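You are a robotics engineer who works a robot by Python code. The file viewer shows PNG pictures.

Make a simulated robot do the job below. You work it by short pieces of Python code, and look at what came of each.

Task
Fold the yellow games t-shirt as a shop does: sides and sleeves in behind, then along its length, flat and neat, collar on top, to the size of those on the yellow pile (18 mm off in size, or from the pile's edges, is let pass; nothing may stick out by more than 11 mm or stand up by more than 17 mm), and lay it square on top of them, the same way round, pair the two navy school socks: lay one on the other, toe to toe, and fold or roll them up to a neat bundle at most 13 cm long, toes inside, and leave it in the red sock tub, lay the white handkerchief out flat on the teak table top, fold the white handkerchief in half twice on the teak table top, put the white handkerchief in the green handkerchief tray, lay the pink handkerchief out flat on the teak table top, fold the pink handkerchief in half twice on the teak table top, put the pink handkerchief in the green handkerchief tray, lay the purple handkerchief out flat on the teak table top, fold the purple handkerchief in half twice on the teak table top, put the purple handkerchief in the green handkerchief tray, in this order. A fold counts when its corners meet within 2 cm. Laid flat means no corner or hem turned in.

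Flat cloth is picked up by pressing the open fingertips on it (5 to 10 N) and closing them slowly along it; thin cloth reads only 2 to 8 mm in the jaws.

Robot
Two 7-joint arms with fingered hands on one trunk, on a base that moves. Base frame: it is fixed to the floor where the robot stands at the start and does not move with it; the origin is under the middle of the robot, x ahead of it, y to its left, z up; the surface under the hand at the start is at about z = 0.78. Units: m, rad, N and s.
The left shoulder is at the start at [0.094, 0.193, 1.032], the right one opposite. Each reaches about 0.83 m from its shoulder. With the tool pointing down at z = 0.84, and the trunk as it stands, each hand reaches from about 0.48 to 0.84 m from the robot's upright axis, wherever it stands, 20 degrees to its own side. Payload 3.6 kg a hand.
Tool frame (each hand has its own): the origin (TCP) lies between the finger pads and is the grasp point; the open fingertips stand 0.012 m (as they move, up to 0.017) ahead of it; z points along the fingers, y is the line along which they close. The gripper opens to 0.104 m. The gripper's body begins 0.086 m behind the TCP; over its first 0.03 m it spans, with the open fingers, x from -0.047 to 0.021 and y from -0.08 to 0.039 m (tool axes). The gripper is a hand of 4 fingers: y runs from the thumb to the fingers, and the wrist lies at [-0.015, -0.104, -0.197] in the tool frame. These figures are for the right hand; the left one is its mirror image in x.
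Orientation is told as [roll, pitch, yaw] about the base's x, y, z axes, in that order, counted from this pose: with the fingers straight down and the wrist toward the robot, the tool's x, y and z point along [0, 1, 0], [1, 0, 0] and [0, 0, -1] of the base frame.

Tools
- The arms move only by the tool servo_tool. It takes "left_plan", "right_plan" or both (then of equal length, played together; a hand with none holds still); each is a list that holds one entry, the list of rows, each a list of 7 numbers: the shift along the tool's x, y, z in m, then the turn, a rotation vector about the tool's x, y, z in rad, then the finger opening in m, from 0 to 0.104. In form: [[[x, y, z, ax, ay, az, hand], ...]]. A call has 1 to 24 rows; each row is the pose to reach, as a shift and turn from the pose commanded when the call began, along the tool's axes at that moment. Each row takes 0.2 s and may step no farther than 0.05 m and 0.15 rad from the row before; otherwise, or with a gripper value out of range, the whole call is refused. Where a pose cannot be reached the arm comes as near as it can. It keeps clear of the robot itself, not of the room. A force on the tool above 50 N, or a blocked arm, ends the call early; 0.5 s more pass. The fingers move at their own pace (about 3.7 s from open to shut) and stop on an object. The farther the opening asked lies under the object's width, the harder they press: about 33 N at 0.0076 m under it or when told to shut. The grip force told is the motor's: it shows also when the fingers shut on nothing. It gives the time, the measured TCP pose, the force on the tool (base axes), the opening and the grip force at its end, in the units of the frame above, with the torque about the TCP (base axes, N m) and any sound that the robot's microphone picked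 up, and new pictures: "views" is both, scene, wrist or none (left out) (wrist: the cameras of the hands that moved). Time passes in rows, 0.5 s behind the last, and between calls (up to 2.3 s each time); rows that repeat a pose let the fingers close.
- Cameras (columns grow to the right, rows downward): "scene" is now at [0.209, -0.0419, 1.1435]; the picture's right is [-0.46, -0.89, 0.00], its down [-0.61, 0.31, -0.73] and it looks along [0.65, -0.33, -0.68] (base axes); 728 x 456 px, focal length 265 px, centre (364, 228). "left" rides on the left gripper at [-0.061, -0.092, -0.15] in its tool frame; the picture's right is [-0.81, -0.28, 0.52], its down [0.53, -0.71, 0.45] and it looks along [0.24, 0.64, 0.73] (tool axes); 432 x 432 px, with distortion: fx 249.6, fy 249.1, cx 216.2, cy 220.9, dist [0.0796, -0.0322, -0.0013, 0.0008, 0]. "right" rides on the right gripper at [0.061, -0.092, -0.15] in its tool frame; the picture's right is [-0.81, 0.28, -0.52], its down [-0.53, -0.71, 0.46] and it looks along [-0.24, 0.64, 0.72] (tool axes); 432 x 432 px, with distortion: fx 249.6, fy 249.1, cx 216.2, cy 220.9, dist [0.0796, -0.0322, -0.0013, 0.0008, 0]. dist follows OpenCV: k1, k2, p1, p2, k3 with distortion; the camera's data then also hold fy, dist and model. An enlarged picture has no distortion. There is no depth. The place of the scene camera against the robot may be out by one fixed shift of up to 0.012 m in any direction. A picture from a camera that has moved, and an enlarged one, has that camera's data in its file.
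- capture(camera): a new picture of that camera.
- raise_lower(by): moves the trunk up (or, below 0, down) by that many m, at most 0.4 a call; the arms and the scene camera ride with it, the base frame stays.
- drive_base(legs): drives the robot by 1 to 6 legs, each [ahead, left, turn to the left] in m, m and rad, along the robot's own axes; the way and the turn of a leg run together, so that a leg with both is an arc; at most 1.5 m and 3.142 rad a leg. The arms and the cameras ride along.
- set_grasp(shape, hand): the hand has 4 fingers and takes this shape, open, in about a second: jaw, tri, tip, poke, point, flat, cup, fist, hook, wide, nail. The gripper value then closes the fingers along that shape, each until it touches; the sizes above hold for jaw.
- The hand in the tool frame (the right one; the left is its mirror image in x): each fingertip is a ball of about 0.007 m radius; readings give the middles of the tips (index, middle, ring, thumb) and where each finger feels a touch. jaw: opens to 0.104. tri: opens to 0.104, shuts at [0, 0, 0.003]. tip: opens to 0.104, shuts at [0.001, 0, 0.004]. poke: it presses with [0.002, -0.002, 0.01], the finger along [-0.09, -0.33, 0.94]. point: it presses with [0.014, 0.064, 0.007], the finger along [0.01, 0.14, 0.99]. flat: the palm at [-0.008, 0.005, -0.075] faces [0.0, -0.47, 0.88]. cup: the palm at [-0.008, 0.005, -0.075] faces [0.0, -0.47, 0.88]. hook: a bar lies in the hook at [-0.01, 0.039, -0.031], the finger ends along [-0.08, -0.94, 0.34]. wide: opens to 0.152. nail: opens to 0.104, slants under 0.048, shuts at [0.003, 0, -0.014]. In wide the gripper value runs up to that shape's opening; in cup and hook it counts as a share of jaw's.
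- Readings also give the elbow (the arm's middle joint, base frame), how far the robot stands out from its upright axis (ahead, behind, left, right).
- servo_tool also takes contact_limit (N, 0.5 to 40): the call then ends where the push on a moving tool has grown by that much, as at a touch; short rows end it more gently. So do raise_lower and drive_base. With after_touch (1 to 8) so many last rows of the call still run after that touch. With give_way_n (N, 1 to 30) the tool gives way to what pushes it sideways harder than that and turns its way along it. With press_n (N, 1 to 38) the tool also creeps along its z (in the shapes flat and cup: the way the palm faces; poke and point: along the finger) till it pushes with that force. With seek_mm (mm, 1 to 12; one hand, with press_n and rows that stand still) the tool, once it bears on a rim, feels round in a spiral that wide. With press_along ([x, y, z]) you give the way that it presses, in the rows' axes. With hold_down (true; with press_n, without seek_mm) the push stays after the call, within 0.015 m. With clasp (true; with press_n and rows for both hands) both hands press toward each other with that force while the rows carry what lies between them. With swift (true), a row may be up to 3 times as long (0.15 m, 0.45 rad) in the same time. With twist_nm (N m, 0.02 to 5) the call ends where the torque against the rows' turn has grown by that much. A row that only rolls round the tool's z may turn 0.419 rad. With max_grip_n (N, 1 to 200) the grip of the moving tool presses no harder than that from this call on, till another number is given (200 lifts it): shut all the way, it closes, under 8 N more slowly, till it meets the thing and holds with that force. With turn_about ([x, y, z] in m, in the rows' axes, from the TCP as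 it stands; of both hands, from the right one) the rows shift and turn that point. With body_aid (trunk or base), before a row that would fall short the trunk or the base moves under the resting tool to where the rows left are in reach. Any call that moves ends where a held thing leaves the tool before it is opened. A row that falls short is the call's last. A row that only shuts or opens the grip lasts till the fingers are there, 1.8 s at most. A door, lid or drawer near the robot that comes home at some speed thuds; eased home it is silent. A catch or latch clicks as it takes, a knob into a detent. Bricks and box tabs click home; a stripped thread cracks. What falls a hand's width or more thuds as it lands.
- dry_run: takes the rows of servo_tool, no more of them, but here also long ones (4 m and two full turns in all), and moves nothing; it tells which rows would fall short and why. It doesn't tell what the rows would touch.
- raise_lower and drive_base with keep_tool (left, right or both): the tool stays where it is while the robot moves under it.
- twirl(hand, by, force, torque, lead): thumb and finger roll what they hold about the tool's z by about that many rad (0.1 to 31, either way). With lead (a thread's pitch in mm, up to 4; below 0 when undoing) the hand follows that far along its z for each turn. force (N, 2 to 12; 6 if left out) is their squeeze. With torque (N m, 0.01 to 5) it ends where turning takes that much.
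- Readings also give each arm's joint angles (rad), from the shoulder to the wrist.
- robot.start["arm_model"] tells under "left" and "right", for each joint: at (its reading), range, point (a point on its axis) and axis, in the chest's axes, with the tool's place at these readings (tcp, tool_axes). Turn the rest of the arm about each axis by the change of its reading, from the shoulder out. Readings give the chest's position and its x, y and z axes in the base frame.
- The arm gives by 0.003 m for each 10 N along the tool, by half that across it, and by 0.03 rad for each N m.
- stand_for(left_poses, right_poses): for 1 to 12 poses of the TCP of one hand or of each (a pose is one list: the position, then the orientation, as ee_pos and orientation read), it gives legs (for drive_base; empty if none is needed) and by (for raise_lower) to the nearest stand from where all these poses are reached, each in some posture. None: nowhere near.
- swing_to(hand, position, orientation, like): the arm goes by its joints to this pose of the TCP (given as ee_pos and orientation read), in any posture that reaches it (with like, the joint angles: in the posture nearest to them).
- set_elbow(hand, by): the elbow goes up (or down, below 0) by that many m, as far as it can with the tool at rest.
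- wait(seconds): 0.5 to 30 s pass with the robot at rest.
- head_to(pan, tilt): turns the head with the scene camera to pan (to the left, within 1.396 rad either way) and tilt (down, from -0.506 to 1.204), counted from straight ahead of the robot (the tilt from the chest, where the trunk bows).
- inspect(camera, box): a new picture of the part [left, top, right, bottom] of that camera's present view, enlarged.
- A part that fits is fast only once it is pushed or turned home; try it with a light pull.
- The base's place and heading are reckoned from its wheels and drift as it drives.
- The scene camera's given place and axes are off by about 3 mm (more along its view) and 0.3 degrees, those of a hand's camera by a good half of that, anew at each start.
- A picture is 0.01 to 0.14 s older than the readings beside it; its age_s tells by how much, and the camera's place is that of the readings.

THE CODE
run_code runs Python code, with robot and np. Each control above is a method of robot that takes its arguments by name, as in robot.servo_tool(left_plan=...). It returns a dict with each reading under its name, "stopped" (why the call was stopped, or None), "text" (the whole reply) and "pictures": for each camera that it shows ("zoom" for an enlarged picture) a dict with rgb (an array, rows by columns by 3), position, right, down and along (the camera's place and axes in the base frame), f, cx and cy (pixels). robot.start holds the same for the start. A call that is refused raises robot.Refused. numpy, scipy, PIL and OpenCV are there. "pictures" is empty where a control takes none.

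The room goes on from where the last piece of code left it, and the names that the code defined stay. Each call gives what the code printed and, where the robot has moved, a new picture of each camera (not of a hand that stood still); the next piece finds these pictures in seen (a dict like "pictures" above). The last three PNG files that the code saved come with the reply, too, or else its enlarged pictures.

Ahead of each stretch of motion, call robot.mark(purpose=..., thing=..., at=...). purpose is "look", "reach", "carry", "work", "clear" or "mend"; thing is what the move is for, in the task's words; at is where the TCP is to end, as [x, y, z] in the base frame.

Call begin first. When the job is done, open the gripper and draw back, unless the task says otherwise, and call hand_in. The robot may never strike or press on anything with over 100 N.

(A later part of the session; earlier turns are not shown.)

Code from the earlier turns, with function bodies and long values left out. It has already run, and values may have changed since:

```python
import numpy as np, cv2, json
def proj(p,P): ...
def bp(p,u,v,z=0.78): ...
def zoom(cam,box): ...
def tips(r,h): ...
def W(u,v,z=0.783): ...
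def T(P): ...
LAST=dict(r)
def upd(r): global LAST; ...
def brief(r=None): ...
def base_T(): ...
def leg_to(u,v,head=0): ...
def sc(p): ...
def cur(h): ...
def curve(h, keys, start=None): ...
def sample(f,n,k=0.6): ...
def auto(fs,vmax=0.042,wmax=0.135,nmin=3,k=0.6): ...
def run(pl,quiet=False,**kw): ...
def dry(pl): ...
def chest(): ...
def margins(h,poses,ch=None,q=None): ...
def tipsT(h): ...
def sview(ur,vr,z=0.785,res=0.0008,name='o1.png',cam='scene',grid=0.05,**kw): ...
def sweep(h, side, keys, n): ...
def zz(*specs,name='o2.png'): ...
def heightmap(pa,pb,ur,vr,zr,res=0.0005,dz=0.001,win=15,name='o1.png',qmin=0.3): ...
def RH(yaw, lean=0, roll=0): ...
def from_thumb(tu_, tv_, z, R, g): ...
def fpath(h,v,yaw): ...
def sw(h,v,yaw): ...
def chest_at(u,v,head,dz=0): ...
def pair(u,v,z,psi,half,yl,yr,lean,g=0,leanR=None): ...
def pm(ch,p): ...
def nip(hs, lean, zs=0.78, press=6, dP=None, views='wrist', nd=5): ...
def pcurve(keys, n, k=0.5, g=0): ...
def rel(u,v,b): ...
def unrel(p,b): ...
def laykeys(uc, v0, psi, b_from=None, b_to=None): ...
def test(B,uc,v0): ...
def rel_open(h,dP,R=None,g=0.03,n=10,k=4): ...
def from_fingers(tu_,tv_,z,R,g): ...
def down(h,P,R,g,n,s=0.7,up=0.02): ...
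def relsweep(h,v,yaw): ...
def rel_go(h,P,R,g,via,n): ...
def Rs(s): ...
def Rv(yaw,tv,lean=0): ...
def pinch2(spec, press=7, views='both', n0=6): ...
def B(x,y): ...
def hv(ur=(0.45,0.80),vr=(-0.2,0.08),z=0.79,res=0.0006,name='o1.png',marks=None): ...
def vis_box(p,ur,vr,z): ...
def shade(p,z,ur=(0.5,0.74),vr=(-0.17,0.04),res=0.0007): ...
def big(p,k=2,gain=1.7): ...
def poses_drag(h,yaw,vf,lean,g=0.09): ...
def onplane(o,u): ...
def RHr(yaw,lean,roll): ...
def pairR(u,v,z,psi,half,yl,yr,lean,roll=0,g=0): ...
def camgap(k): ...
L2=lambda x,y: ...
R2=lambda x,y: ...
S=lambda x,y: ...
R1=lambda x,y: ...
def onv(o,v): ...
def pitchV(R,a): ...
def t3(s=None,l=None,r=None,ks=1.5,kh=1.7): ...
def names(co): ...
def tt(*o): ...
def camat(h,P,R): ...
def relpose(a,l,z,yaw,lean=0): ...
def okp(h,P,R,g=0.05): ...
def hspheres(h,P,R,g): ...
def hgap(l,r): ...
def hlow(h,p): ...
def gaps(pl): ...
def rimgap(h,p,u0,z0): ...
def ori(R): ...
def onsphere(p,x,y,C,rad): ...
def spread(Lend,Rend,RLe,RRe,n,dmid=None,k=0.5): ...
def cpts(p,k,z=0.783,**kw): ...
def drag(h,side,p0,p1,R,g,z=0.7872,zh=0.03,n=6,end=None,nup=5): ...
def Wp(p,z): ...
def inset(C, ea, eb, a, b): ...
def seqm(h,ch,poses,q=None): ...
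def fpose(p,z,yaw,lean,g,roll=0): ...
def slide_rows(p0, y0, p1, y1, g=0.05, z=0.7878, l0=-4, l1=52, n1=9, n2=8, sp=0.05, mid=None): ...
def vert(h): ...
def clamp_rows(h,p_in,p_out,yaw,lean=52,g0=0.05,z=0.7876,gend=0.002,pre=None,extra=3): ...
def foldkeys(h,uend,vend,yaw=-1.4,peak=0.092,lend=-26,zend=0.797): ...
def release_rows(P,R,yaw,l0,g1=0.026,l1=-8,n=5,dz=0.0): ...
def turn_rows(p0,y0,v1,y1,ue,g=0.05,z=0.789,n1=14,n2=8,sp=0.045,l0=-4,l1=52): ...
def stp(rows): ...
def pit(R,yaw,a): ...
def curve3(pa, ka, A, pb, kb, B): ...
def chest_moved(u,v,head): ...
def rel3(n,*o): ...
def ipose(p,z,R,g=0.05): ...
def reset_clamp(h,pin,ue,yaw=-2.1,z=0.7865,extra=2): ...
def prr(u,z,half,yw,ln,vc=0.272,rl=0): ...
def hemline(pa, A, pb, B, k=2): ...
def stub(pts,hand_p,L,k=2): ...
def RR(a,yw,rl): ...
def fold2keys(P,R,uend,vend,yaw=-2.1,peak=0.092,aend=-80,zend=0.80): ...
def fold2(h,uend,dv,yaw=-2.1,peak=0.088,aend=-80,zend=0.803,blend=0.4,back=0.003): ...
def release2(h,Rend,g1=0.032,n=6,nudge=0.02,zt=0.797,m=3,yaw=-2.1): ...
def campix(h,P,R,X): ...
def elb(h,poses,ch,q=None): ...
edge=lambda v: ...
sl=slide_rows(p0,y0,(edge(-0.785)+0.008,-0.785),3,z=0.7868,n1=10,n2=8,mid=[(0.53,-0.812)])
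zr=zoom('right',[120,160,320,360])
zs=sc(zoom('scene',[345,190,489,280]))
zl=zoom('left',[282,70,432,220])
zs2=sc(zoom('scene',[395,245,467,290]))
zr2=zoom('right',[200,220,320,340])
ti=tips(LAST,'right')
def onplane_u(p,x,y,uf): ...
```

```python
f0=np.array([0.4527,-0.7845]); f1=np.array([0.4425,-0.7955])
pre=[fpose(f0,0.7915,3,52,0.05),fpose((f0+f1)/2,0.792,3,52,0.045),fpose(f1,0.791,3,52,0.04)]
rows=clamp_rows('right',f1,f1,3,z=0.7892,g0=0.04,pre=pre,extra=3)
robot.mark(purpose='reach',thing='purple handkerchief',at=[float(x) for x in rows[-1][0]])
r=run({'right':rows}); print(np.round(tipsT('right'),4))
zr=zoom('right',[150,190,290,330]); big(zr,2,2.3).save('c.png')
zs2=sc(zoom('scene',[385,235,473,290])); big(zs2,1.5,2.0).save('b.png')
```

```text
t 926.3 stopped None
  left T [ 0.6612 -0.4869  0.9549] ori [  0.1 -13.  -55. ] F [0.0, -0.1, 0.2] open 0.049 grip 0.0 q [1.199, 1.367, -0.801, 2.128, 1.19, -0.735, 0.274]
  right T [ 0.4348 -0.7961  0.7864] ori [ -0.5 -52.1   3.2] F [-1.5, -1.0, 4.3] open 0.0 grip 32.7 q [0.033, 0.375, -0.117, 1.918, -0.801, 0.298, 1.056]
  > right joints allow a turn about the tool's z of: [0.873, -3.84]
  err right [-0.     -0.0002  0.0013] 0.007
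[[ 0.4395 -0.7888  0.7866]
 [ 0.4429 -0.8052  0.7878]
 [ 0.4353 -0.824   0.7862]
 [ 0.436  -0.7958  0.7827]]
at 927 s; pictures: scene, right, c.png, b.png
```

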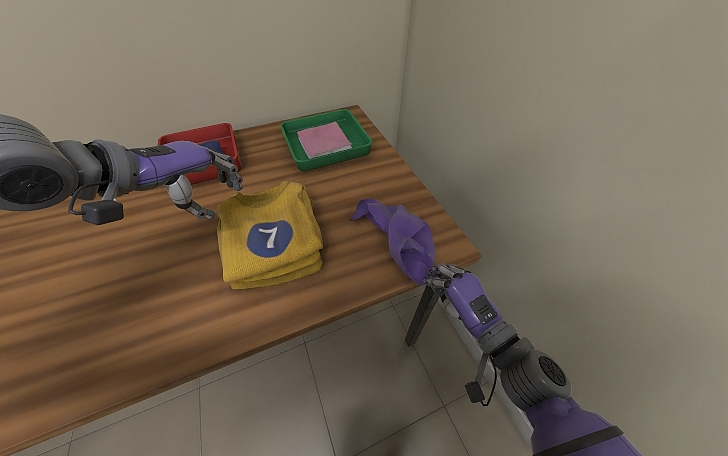

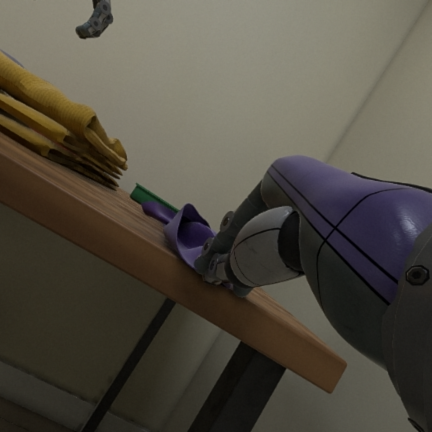

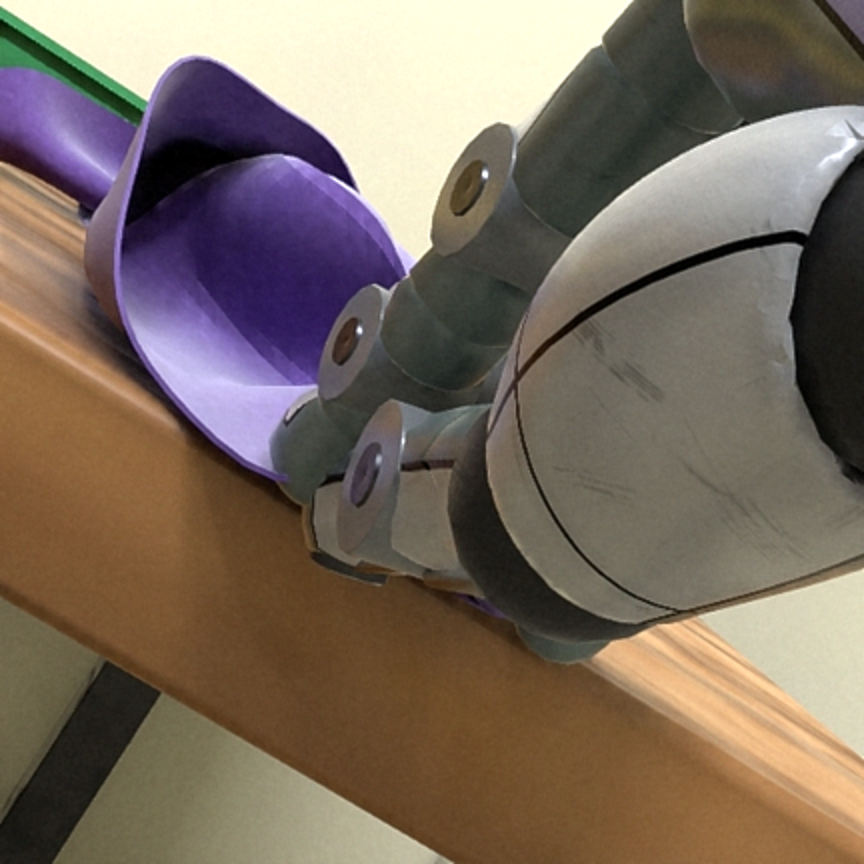

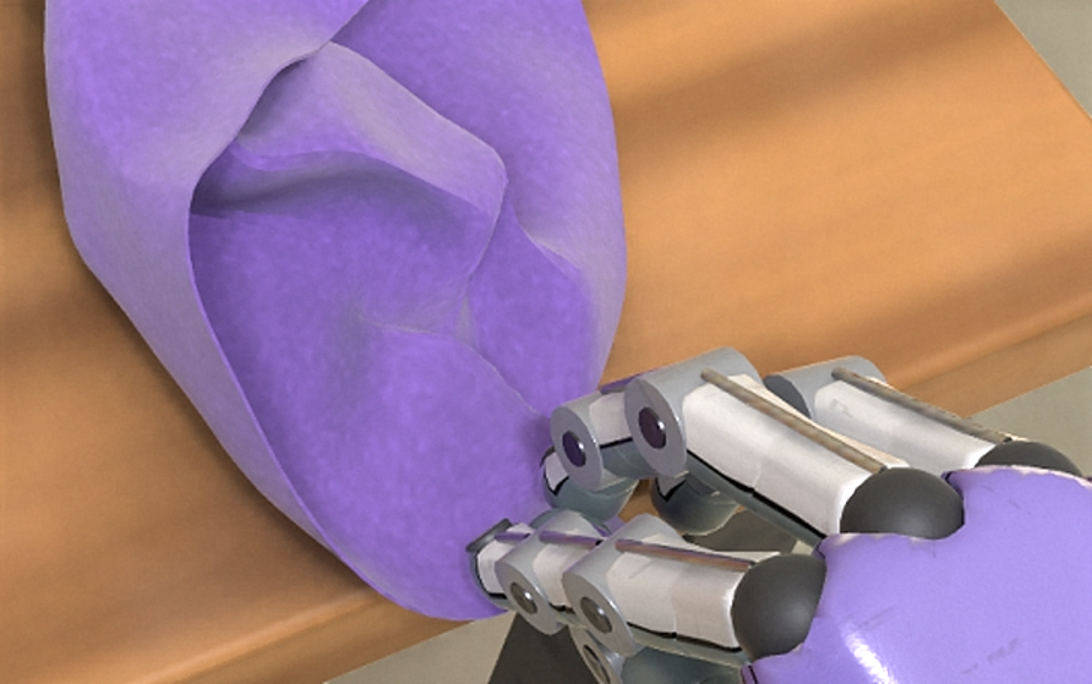

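```python
P,R=cur('right')
fr=curve('right',[(0.15,W(0.433,-0.796,0.80),R,0.0),(0.55,W(0.445,-0.79,0.87),RH(0,52),0.0),(1,W(0.475,-0.775,0.95),RH(-5,52),0.0)])
rows=sample(fr,9,0.5); r=dry({'right':rows})
robot.mark(purpose='carry',thing='purple handkerchief',at=[float(x) for x in rows[-1][0]])
r=run({'right':rows}); print(np.round(tipsT('right'),4),T(LAST['right_elbow']))
zr=zoom('right',[60,190,300,430]); big(zr,2,2.0).save('c.png')
zs2=sc(zoom('scene',[330,160,522,280])); big(zs2,1.5,1.8).save('b.png')
```

```text
every row is in reach
right fingertips at the last pose, as now bent (base frame): [[0.255, -0.87, 0.947], [0.254, -0.891, 0.95], [0.239, -0.901, 0.948], [0.249, -0.879, 0.947]]
t 930.7 stopped None
  left T [ 0.6614 -0.4871  0.955 ] ori [  0.1 -13.  -55. ] F [-0.1, 0.1, 0.3] open 0.049 grip 0.3 q [1.199, 1.367, -0.801, 2.128, 1.189, -0.735, 0.276]
  right T [ 0.4746 -0.7754  0.948 ] ori [  0.2 -51.7  -5.2] F [-1.1, -0.1, -1.1] open 0.0 grip 33.2 q [0.363, 0.766, -0.515, 2.436, -0.539, -0.606, 1.068]
  > right joints allow a turn about the tool's z of: [1.047, -1.047]
  err right [-0.0004 -0.0004 -0.002 ] 0.006
[[ 0.4687 -0.7707  0.9418]
 [ 0.4857 -0.7908  0.9508]
 [ 0.4713 -0.8031  0.9476]
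 [ 0.4771 -0.784   0.9516]] [-0.00819974 -0.88168405  0.937     ]
at 931 s; pictures: scene, right, c.png, b.png
```

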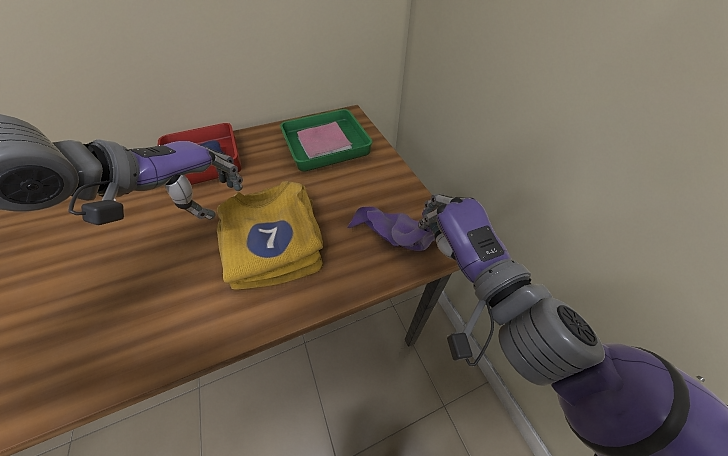

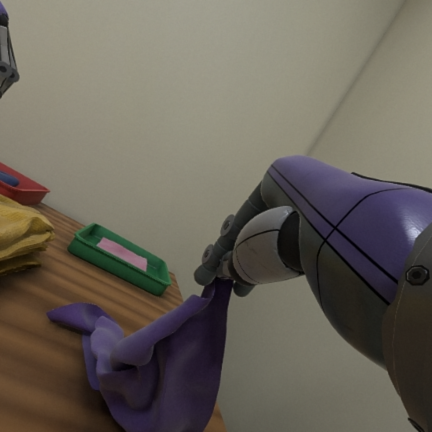

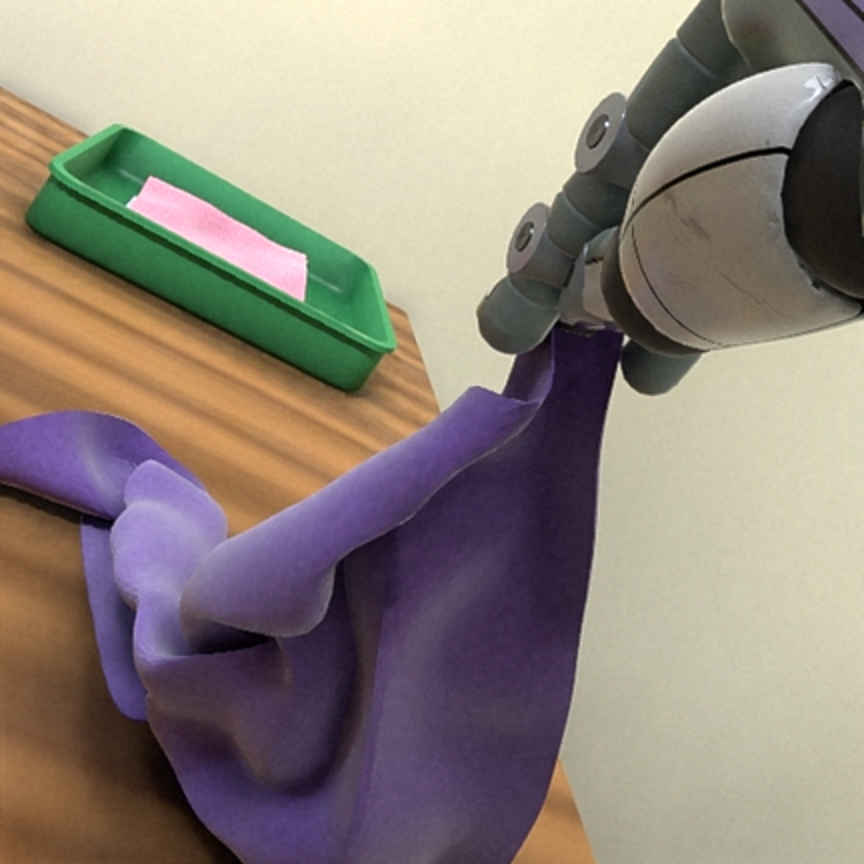

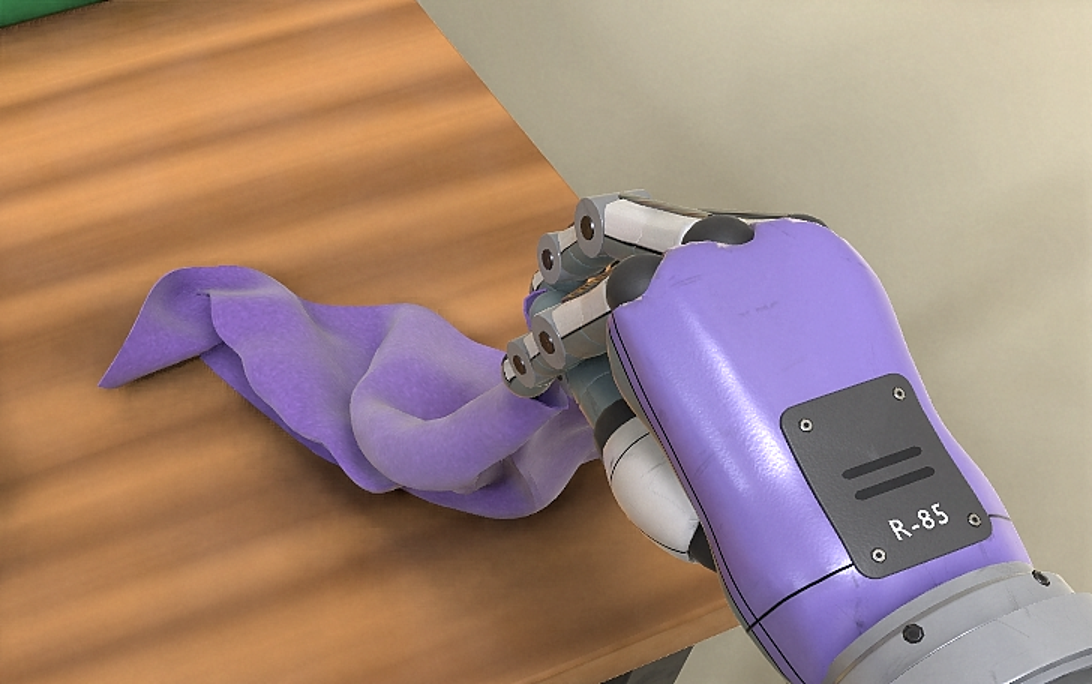

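```python
fr=curve('right',[(0.5,W(0.52,-0.76,1.08),RH(-8,52),0.0),(1,W(0.54,-0.745,1.21),RH(-10,55),0.0)])
rows=sample(fr,10,0.5); print(stp(rows)); 
for o in elb('right',rows[1::2],chest()): print(o)
r=dry({'right':rows})
if r['text'].startswith('every'):
    robot.mark(purpose='carry',thing='purple handkerchief',at=[float(x) for x in rows[-1][0]])
    r=run({'right':rows}); print(np.round(tipsT('right'),4),T(LAST['right_elbow']))
    zs2=sc(zoom('scene',[270,10,590,300])); big(zs2,2,1.6).save('b.png')
    zl=zoom('left',[200,0,432,232]); big(zl,2,1.8).save('a.png')
```

```text
(np.float64(0.03467650699845801), np.float64(0.01601533635236882))
(0.02, [0.03, -0.89, 0.94])
(-0.044, [0.09, -0.9, 0.94])
(-0.052, [0.17, -0.9, 0.95])
(-0.029, [0.23, -0.91, 0.99])
(-0.005, [0.25, -0.93, 1.04])
right hand would fall short: row 3, 4, 5, 6, 7, 8, 9, 10 (row 3: joint 4 at its end (1 is at the shoulder); short by 0.01 m and 0.0 rad; another posture of the arm reaches the last pose; with body_aid the robot looks for a place from which the rows are in reach)
right fingertips at the last pose, as now bent (base frame): [[0.317, -0.857, 1.204], [0.325, -0.881, 1.214], [0.307, -0.889, 1.21], [0.319, -0.872, 1.215]]
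at 931 s; pictures: scene
```

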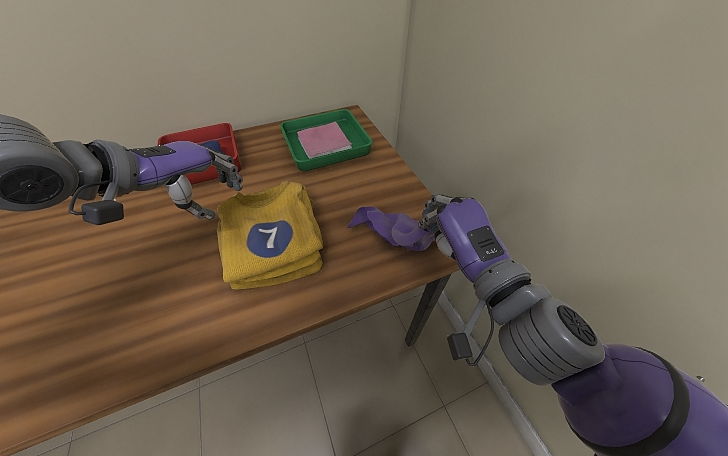

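```python
fr=curve('right',[(0.3,W(0.545,-0.775,1.01),RH(-2,52),0.0),(0.6,W(0.595,-0.775,1.10),RH(2,52),0.0),(1,W(0.615,-0.77,1.22),RH(5,55),0.0)])
rows=sample(fr,11,0.5); print(stp(rows)); 
for o in elb('right',rows[1::2],chest()): print(o)
r=dry({'right':rows})
if r['text'].startswith('every'):
    robot.mark(purpose='carry',thing='purple handkerchief',at=[float(x) for x in rows[-1][0]])
    r=run({'right':rows}); print(np.round(tipsT('right'),4),T(LAST['right_elbow']))
    zs2=sc(zoom('scene',[240,0,560,260])); big(zs2,2,1.6).save('b.png')
    zl=zoom('left',[200,0,432,232]); big(zl,2,1.8).save('a.png')
```

```text
(np.float64(0.041076925863409136), np.float64(0.02713683639113713))
(0.11, [0.04, -0.9, 0.94])
(0.17, [0.1, -0.92, 0.96])
(0.25, [0.16, -0.94, 1.0])
(0.3, [0.2, -0.95, 1.03])
(0.35, [0.22, -0.96, 1.06])
every row is in reach
right fingertips at the last pose, as now bent (base frame): [[0.38, -0.902, 1.214], [0.395, -0.923, 1.224], [0.38, -0.935, 1.22], [0.387, -0.916, 1.225]]
t 933.7 stopped None
  left T [ 0.6614 -0.487   0.9549] ori [  0.1 -13.  -55. ] F [-0.1, 0.0, 0.2] open 0.049 grip 0.0 q [1.199, 1.367, -0.799, 2.128, 1.19, -0.735, 0.274]
  right T [ 0.6154 -0.7711  1.2203] ori [  0.2 -55.    5.1] F [-0.8, -0.2, -0.8] open 0.0 grip 33.4 q [1.567, 0.651, -0.695, 2.142, 0.492, -0.939, 0.737]
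  > right joints allow a turn about the tool's z of: [1.571, -3.84]
  err right [ 0.0004 -0.0011  0.0003] 0.005
[[ 0.6091 -0.7675  1.2137]
 [ 0.6299 -0.783   1.224 ]
 [ 0.6171 -0.799   1.2199]
 [ 0.6192 -0.7791  1.2241]] [ 0.22485852 -0.95781452  1.071     ]
at 935 s; pictures: scene, right, b.png, a.png
```

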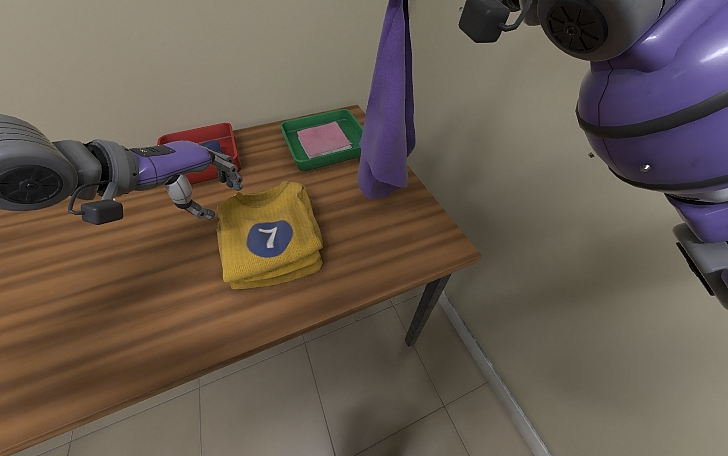

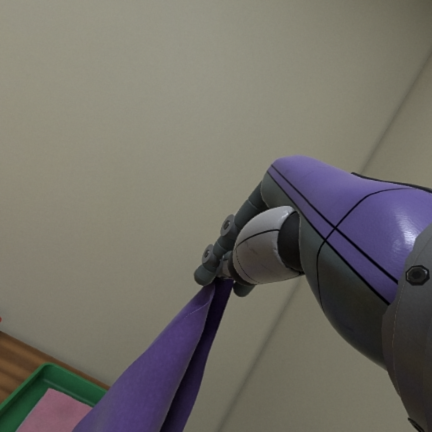

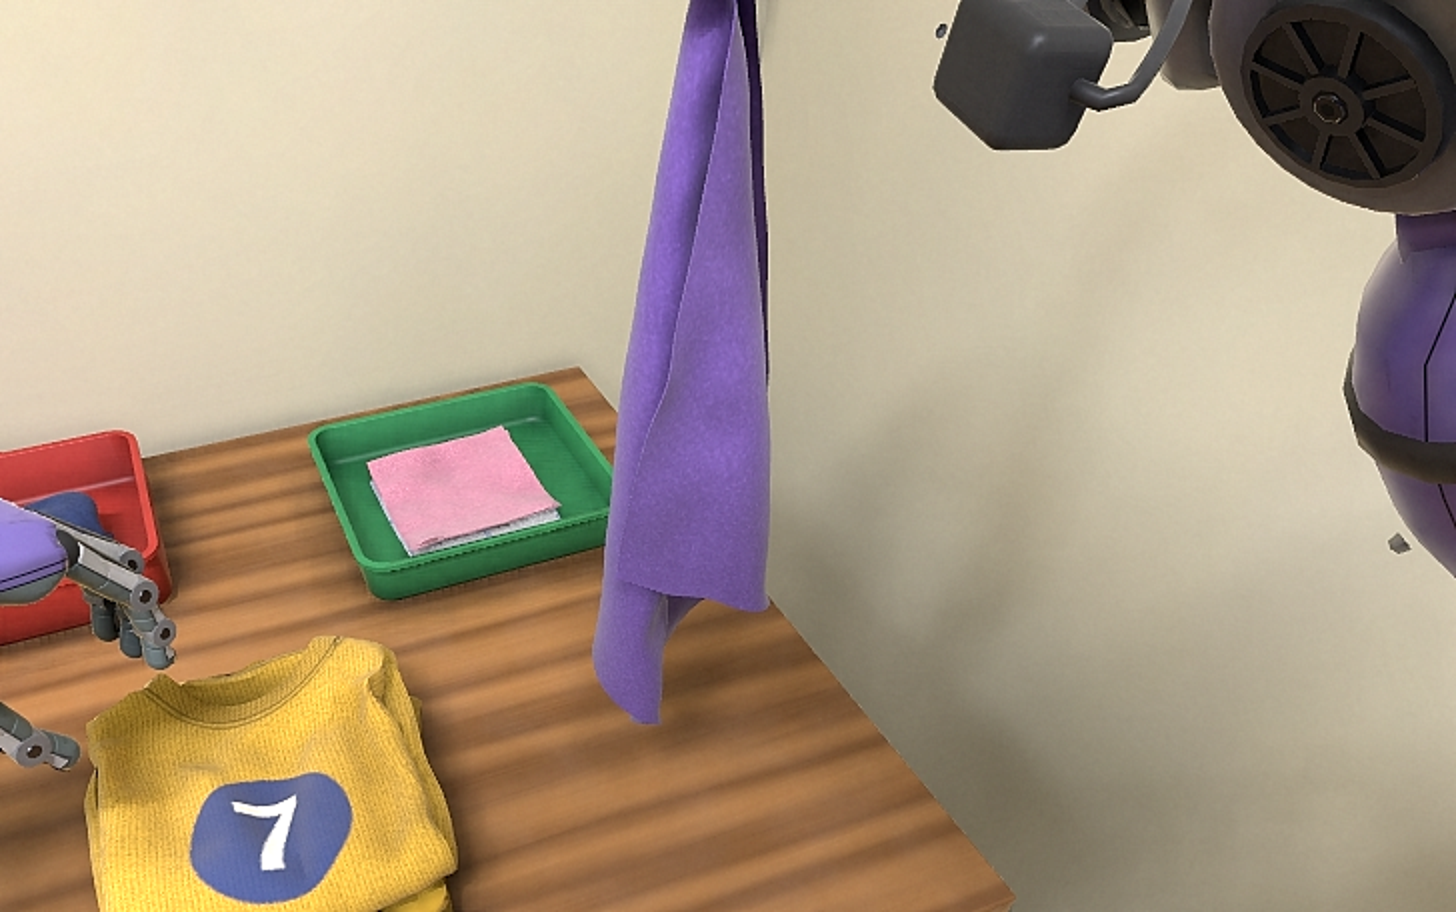

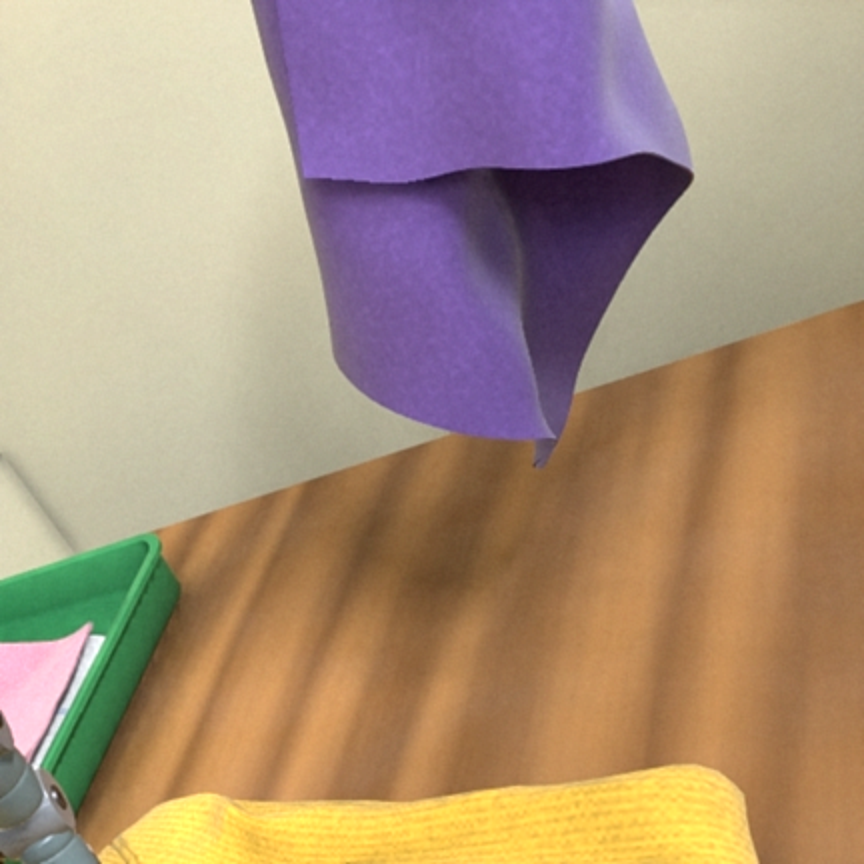

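```python
zs=sc(zoom('scene',[320,110,468,203])); big(zs,1.7,1.9).save('b.png')
zl=zoom('left',[250,0,400,150]); big(zl,2.2,2.1).save('a.png')
zr=zoom('right',[50,250,232,432]); big(zr,2,2.2).save('c.png')
print(T(zs['position']),T(zl['position']),T(zr['position']))
```

```text
[ 0.26995905 -0.57076611  1.28056217] [ 0.54176805 -0.42247056  1.079     ] [ 0.43618391 -0.72667017  1.2306    ]
at 938 s; pictures: b.png, a.png, c.png
```

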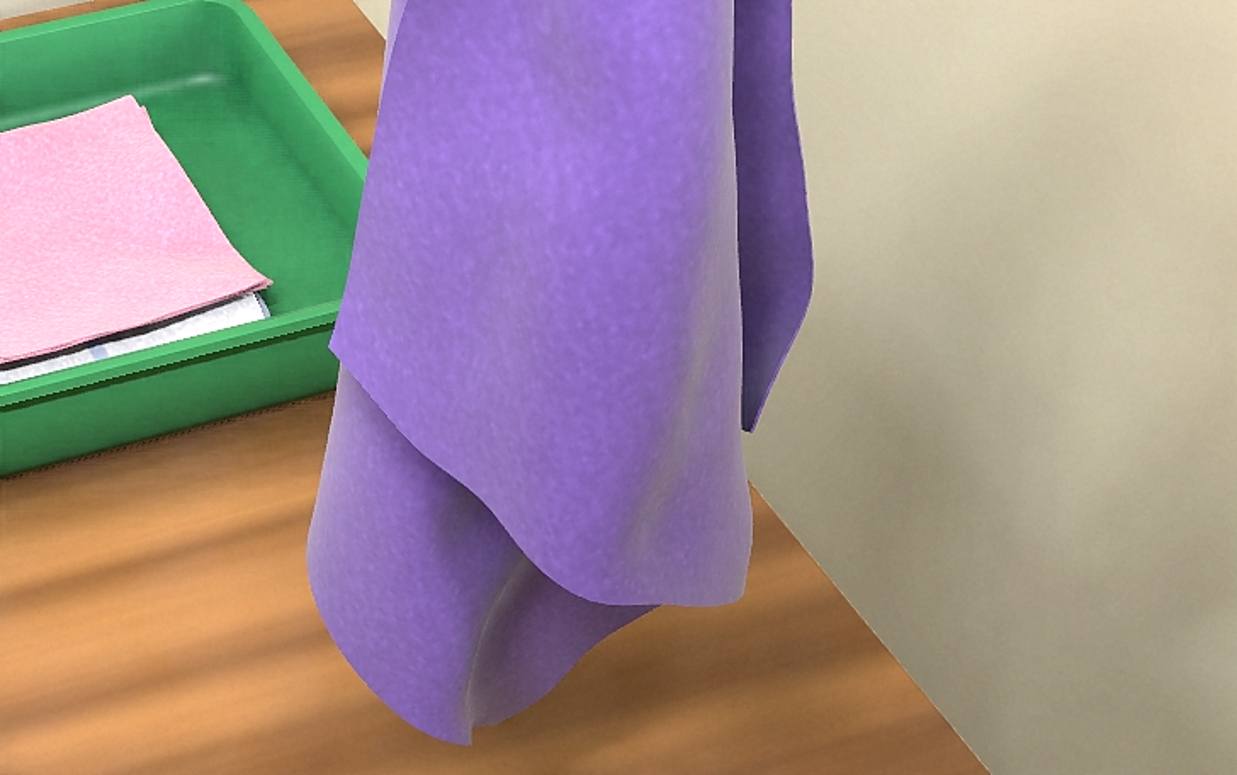

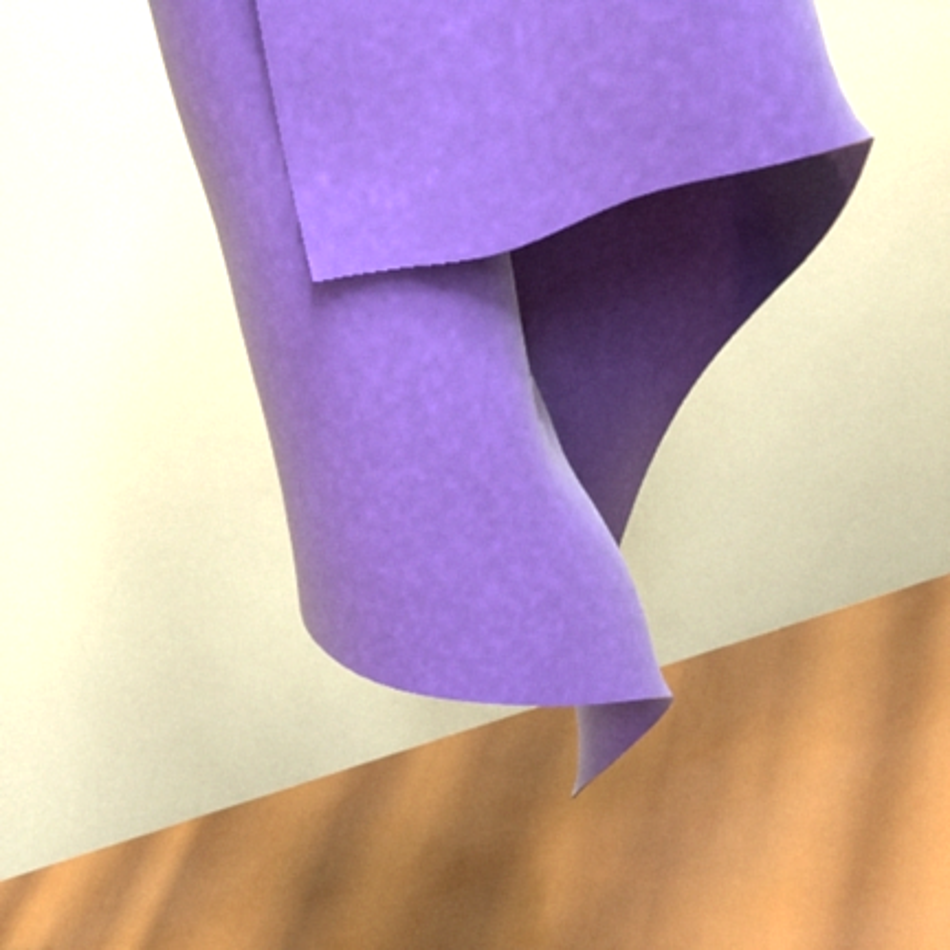

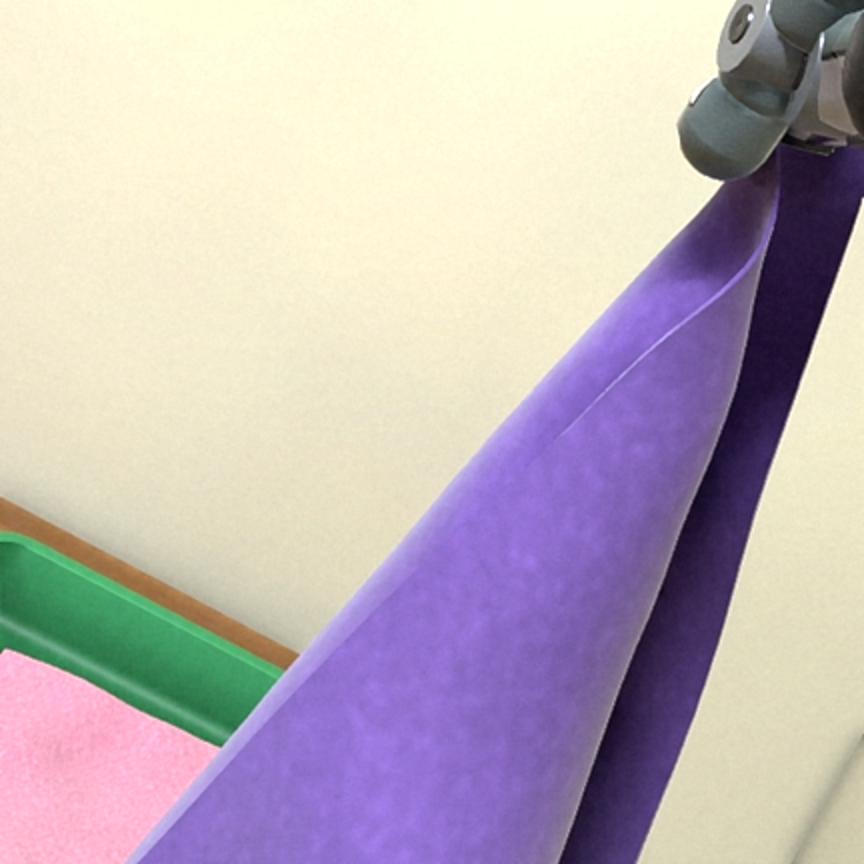

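```python
print('B',tt((zs,330/1.7,347/1.7),(zl,314/2.2,282/2.2)))
print('bot',tt((zs,471/1.7,744/1.7),(zl,672/2.2,698/2.2)))
print('bottom hem')
curve3(zs,1.7,[(370,395),(415,447),(470,488),(520,545),(570,592),(620,604),(680,605),(742,597)],zl,2.2,[(314,282),(400,270),(505,253),(560,230),(640,195),(750,172),(873,138)])
print('side hem')
curve3(zl,2.2,[(300,220),(285,150),(270,70),(260,5)],zs,1.7,[(330,347),(345,285),(362,205),(380,110),(398,30),(408,0)])
print('lower hem')
curve3(zl,2.2,[(302,620),(350,670),(420,695),(520,704)],zs,1.7,[(307,560),(315,610),(350,670),(400,715),(440,737),(471,744)])
print(T(cur('right')[0]))
```

```text
B (array([ 0.6385, -0.7395,  0.9885]), np.float64(0.0019))
bot (array([ 0.613 , -0.7647,  0.8771]), np.float64(0.0027))
bottom hem
(370, 395) [ 0.6306 -0.7448  0.982 ] 0.0001
(415, 447) [ 0.6177 -0.7495  0.9753] 0.0001
(470, 488) [ 0.606  -0.7571  0.9698] 0.0
(520, 545) [ 0.5886 -0.7604  0.966 ] 0.0001
(570, 592) [ 0.5764 -0.7664  0.96  ] 0.0
(620, 604) [ 0.5729 -0.7772  0.9551] 0.0
(680, 605) [ 0.5726 -0.7929  0.9491] 0.0001
(742, 597) [ 0.5745 -0.8111  0.9428] 0.0001
side hem
(300, 220) [ 0.6355 -0.7385  0.9966] 0.0001
(285, 150) [ 0.6345 -0.7405  1.0064] 0.0
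(270, 70) [ 0.6327 -0.7419  1.0171] 0.0
(260, 5) [ 0.631  -0.7426  1.0252] 0.0
lower hem
(302, 620) [ 0.6565 -0.7384  0.9273] 0.0077
(350, 670) [ 0.6567 -0.7399  0.9181] 0.0012
(420, 695) [ 0.6463 -0.7372  0.91  ] 0.0
(520, 704) [ 0.6314 -0.7414  0.8983] 0.0
[ 0.61543583 -0.77110254  1.2203    ]
at 938 s; pictures: none, as the robot has not moved
```

```python
Pe,Re=relpose(0.56,-0.05,1.265,76,52)
pl=auto({'right':curve('right',[(1,Pe,Re,0.0)])},wmax=0.09); print(len(pl['right']),T(Pe))
for o in elb('right',pl['right'][1::3],chest()): print(o)
r=dry(pl)
if r['text'].startswith('every'):
    robot.mark(purpose='carry',thing='purple handkerchief',at=[float(x) for x in W(0.66,-0.09,1.265)])
    r=run(pl); print(T(LAST['right_elbow']))
    zl=zoom('left',[180,0,432,252]); big(zl,2,1.8).save('a.png')
```

```text
12 [ 0.5892938  -0.78178358  1.265     ]
(0.41, [0.21, -0.97, 1.08])
(0.55, [0.19, -0.99, 1.12])
(0.77, [0.22, -0.97, 1.1])
(0.89, [0.26, -0.94, 1.09])
every row is in reach
right fingertips at the last pose, as now bent (base frame): [[0.349, -0.911, 1.259], [0.376, -0.914, 1.268], [0.373, -0.934, 1.265], [0.364, -0.916, 1.269]]
t 940.8 stopped None
  left T [ 0.6615 -0.4869  0.9548] ori [  0.1 -13.  -55. ] F [0.1, -0.1, 0.0] open 0.049 grip 0.1 q [1.197, 1.367, -0.801, 2.128, 1.189, -0.735, 0.276]
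  right T [ 0.5893 -0.7819  1.2649] ori [ -0.3 -51.9  50.6] F [-0.6, 0.4, -0.7] open 0.0 grip 33.4 q [1.766, 0.661, -0.632, 1.506, 2.133, -0.986, -0.649]
  > right joints allow a turn about the tool's z of: [3.665, -1.396]
  err right [-0.     -0.0002 -0.0001] 0.003
[ 0.23482769 -0.96749003  1.123     ]
at 941 s; pictures: scene, right, a.png
```

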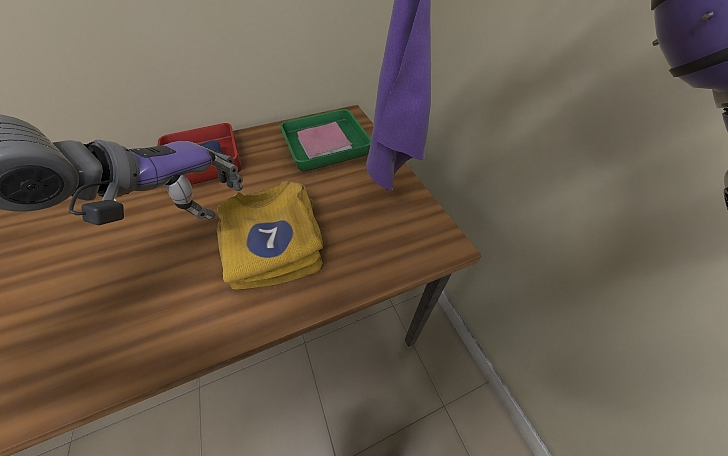

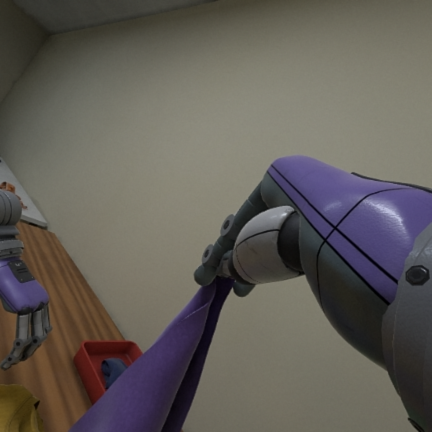

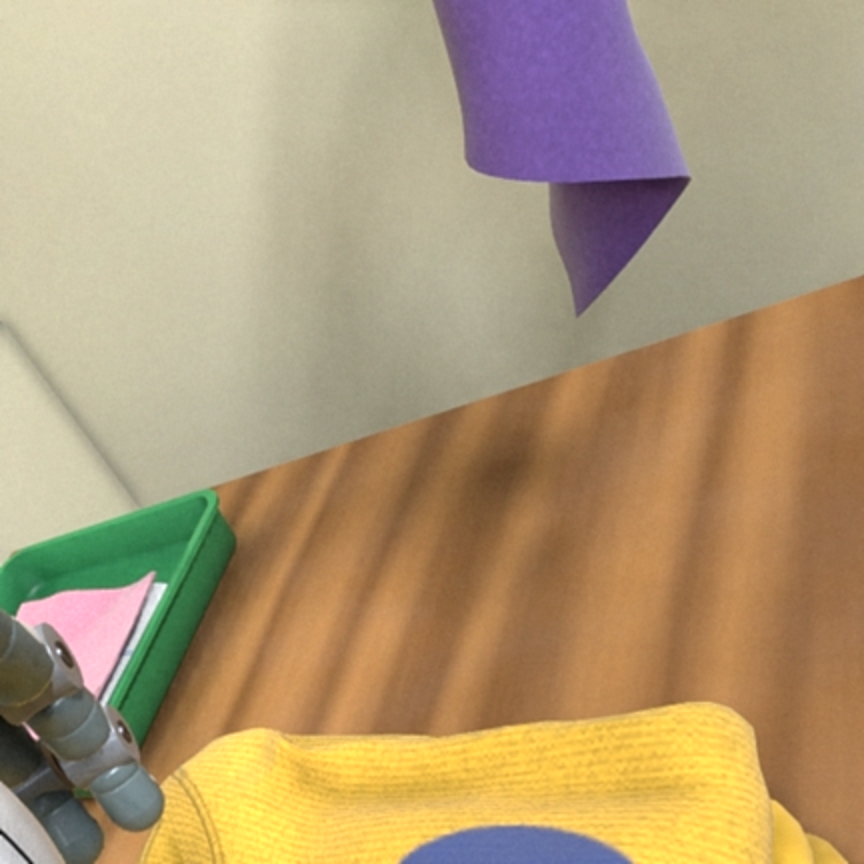

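```python
r=upd(robot.drive_base(legs=[leg_to(0.095,0.0,-2.5)])); brief(r); print(base_T())
```

```text
t 946.3 stopped None
  left T [0.605  0.2116 0.955 ] ori [  0.1 -13.  -32. ] F [0.1, -0.2, 0.3] open 0.049 grip 0.2 q [1.197, 1.367, -0.801, 2.126, 1.189, -0.733, 0.274]
  right T [ 0.6532 -0.0881  1.2649] ori [ -0.3 -51.9  73.4] F [-0.8, -0.1, -0.7] open 0.0 grip 33.1 q [1.766, 0.663, -0.632, 1.511, 2.131, -0.983, -0.646]
(np.float64(0.09802562426062751), np.float64(-0.010838218871857012), np.float64(-2.6773536646732614))
at 946 s; pictures: scene, right, left
```

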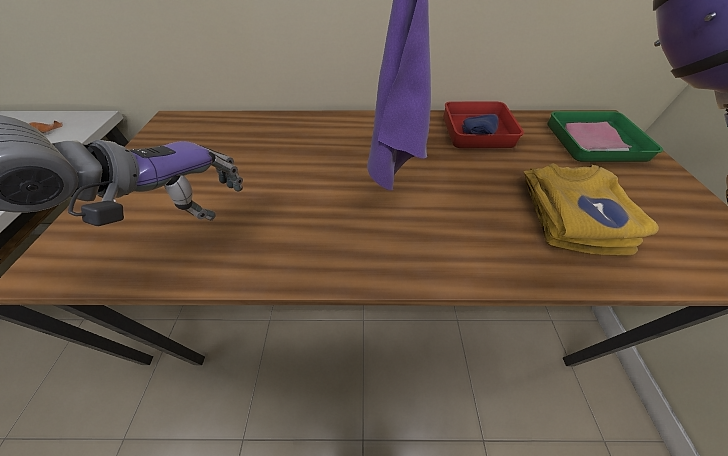

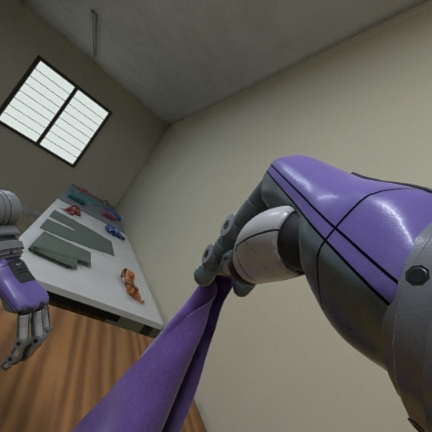

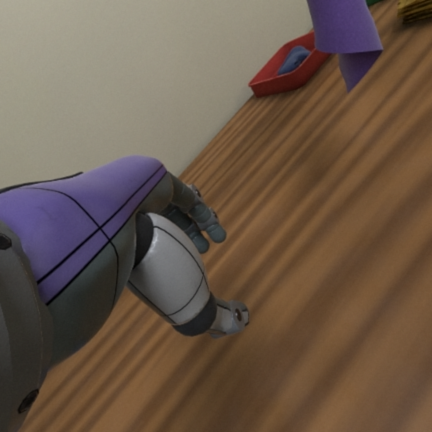

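```python
for rl in (-72,-80,-88):
    for yw in (-3,10):
        R=RH(yw,0,rl); ps_=[(W(0.61,0.12,0.98),RH(-15,5,rl*0.5),0.04),(W(0.595,0.02,1.0),R,0.04),(W(0.595,-0.08,1.0),R,0.04),(W(0.632,-0.08,1.045),R,0.04)]
        print(rl,yw,np.round(T(R[:,2]+W(0,0,0))-T(W(0,0,0)),2),margins('left',ps_),hgap(ps_[-1],(*cur('right'),0.0)),campix('left',*ps_[1][:2],W(0.632,-0.055,1.033)))
```

```text
-72 -3 [-0.05 -0.95 -0.31] [0.51, 0.43, 0.44, 0.53] 0.173 (array([285., 227.]), array([0.51 , 0.148, 1.104]))
-72 10 [ 0.17 -0.94 -0.31] [0.51, 0.27, 0.31, 0.39] 0.175 (array([298., 243.]), array([0.483, 0.126, 1.104]))
-80 -3 [-0.05 -0.98 -0.17] [0.54, 0.48, 0.48, 0.56] 0.185 (array([280., 235.]), array([0.51 , 0.162, 1.086]))
-80 10 [ 0.17 -0.97 -0.17] [0.54, 0.31, 0.35, 0.41] 0.187 (array([291., 251.]), array([0.481, 0.139, 1.086]))
-88 -3 [-0.05 -1.   -0.03] [0.58, 0.53, 0.54, 0.6] 0.189 (array([273., 242.]), array([0.511, 0.172, 1.066]))
-88 10 [ 0.17 -0.98 -0.03] [0.58, 0.37, 0.4, 0.45] 0.189 (array([284., 258.]), array([0.479, 0.15 , 1.066]))
at 946 s; pictures: none, as the robot has not moved
```

```python
RG=RH(-3,0,-82)
fl=curve('left',[(0.5,W(0.60,0.13,0.985),RH(-15,5,-42),0.045),(1,W(0.597,0.02,1.0),RG,0.042)])
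pl=auto({'left':fl}); print(len(pl['left'])); r=dry(pl)
if r['text'].startswith('every'):
    robot.mark(purpose='reach',thing='purple handkerchief',at=[float(x) for x in pl['left'][-1][0]])
    r=run(pl); print(np.round(tipsT('left'),4))
    zl=zoom('left',[190,130,400,340]); big(zl,2.2,2.1).save('a.png')
    zs=sc(zoom('scene',[310,90,486,200])); big(zs,1.7,1.9).save('b.png')
```

```text
15
every row is in reach
left fingertips at the last pose, as now bent (base frame): [[0.609, -0.156, 1.005], [0.61, -0.153, 0.989], [0.612, -0.147, 0.972], [0.548, -0.133, 1.0]]
t 952.2 stopped None
  left T [0.5972 0.0204 0.9997] ori [-81.8   0.2  -2.9] F [0.0, 0.0, 0.1] open 0.0437 grip 0.0 q [0.991, 0.993, -0.81, 2.018, 1.731, -0.19, 0.78]
  right T [ 0.6532 -0.0874  1.2649] ori [ -0.3 -51.9  73.5] F [-0.5, -0.1, -1.0] open 0.0 grip 33.7 q [1.766, 0.663, -0.632, 1.511, 2.131, -0.983, -0.646]
  > left joints allow a turn about the tool's z of: [0.0, 0.0]
  err left [ 0.0002  0.0004 -0.0003] 0.005
[[0.6248 0.0135 1.0052]
 [0.6259 0.0166 0.9885]
 [0.627  0.0233 0.9715]
 [0.5666 0.0191 0.999 ]]
at 952 s; pictures: scene, left, a.png, b.png
```

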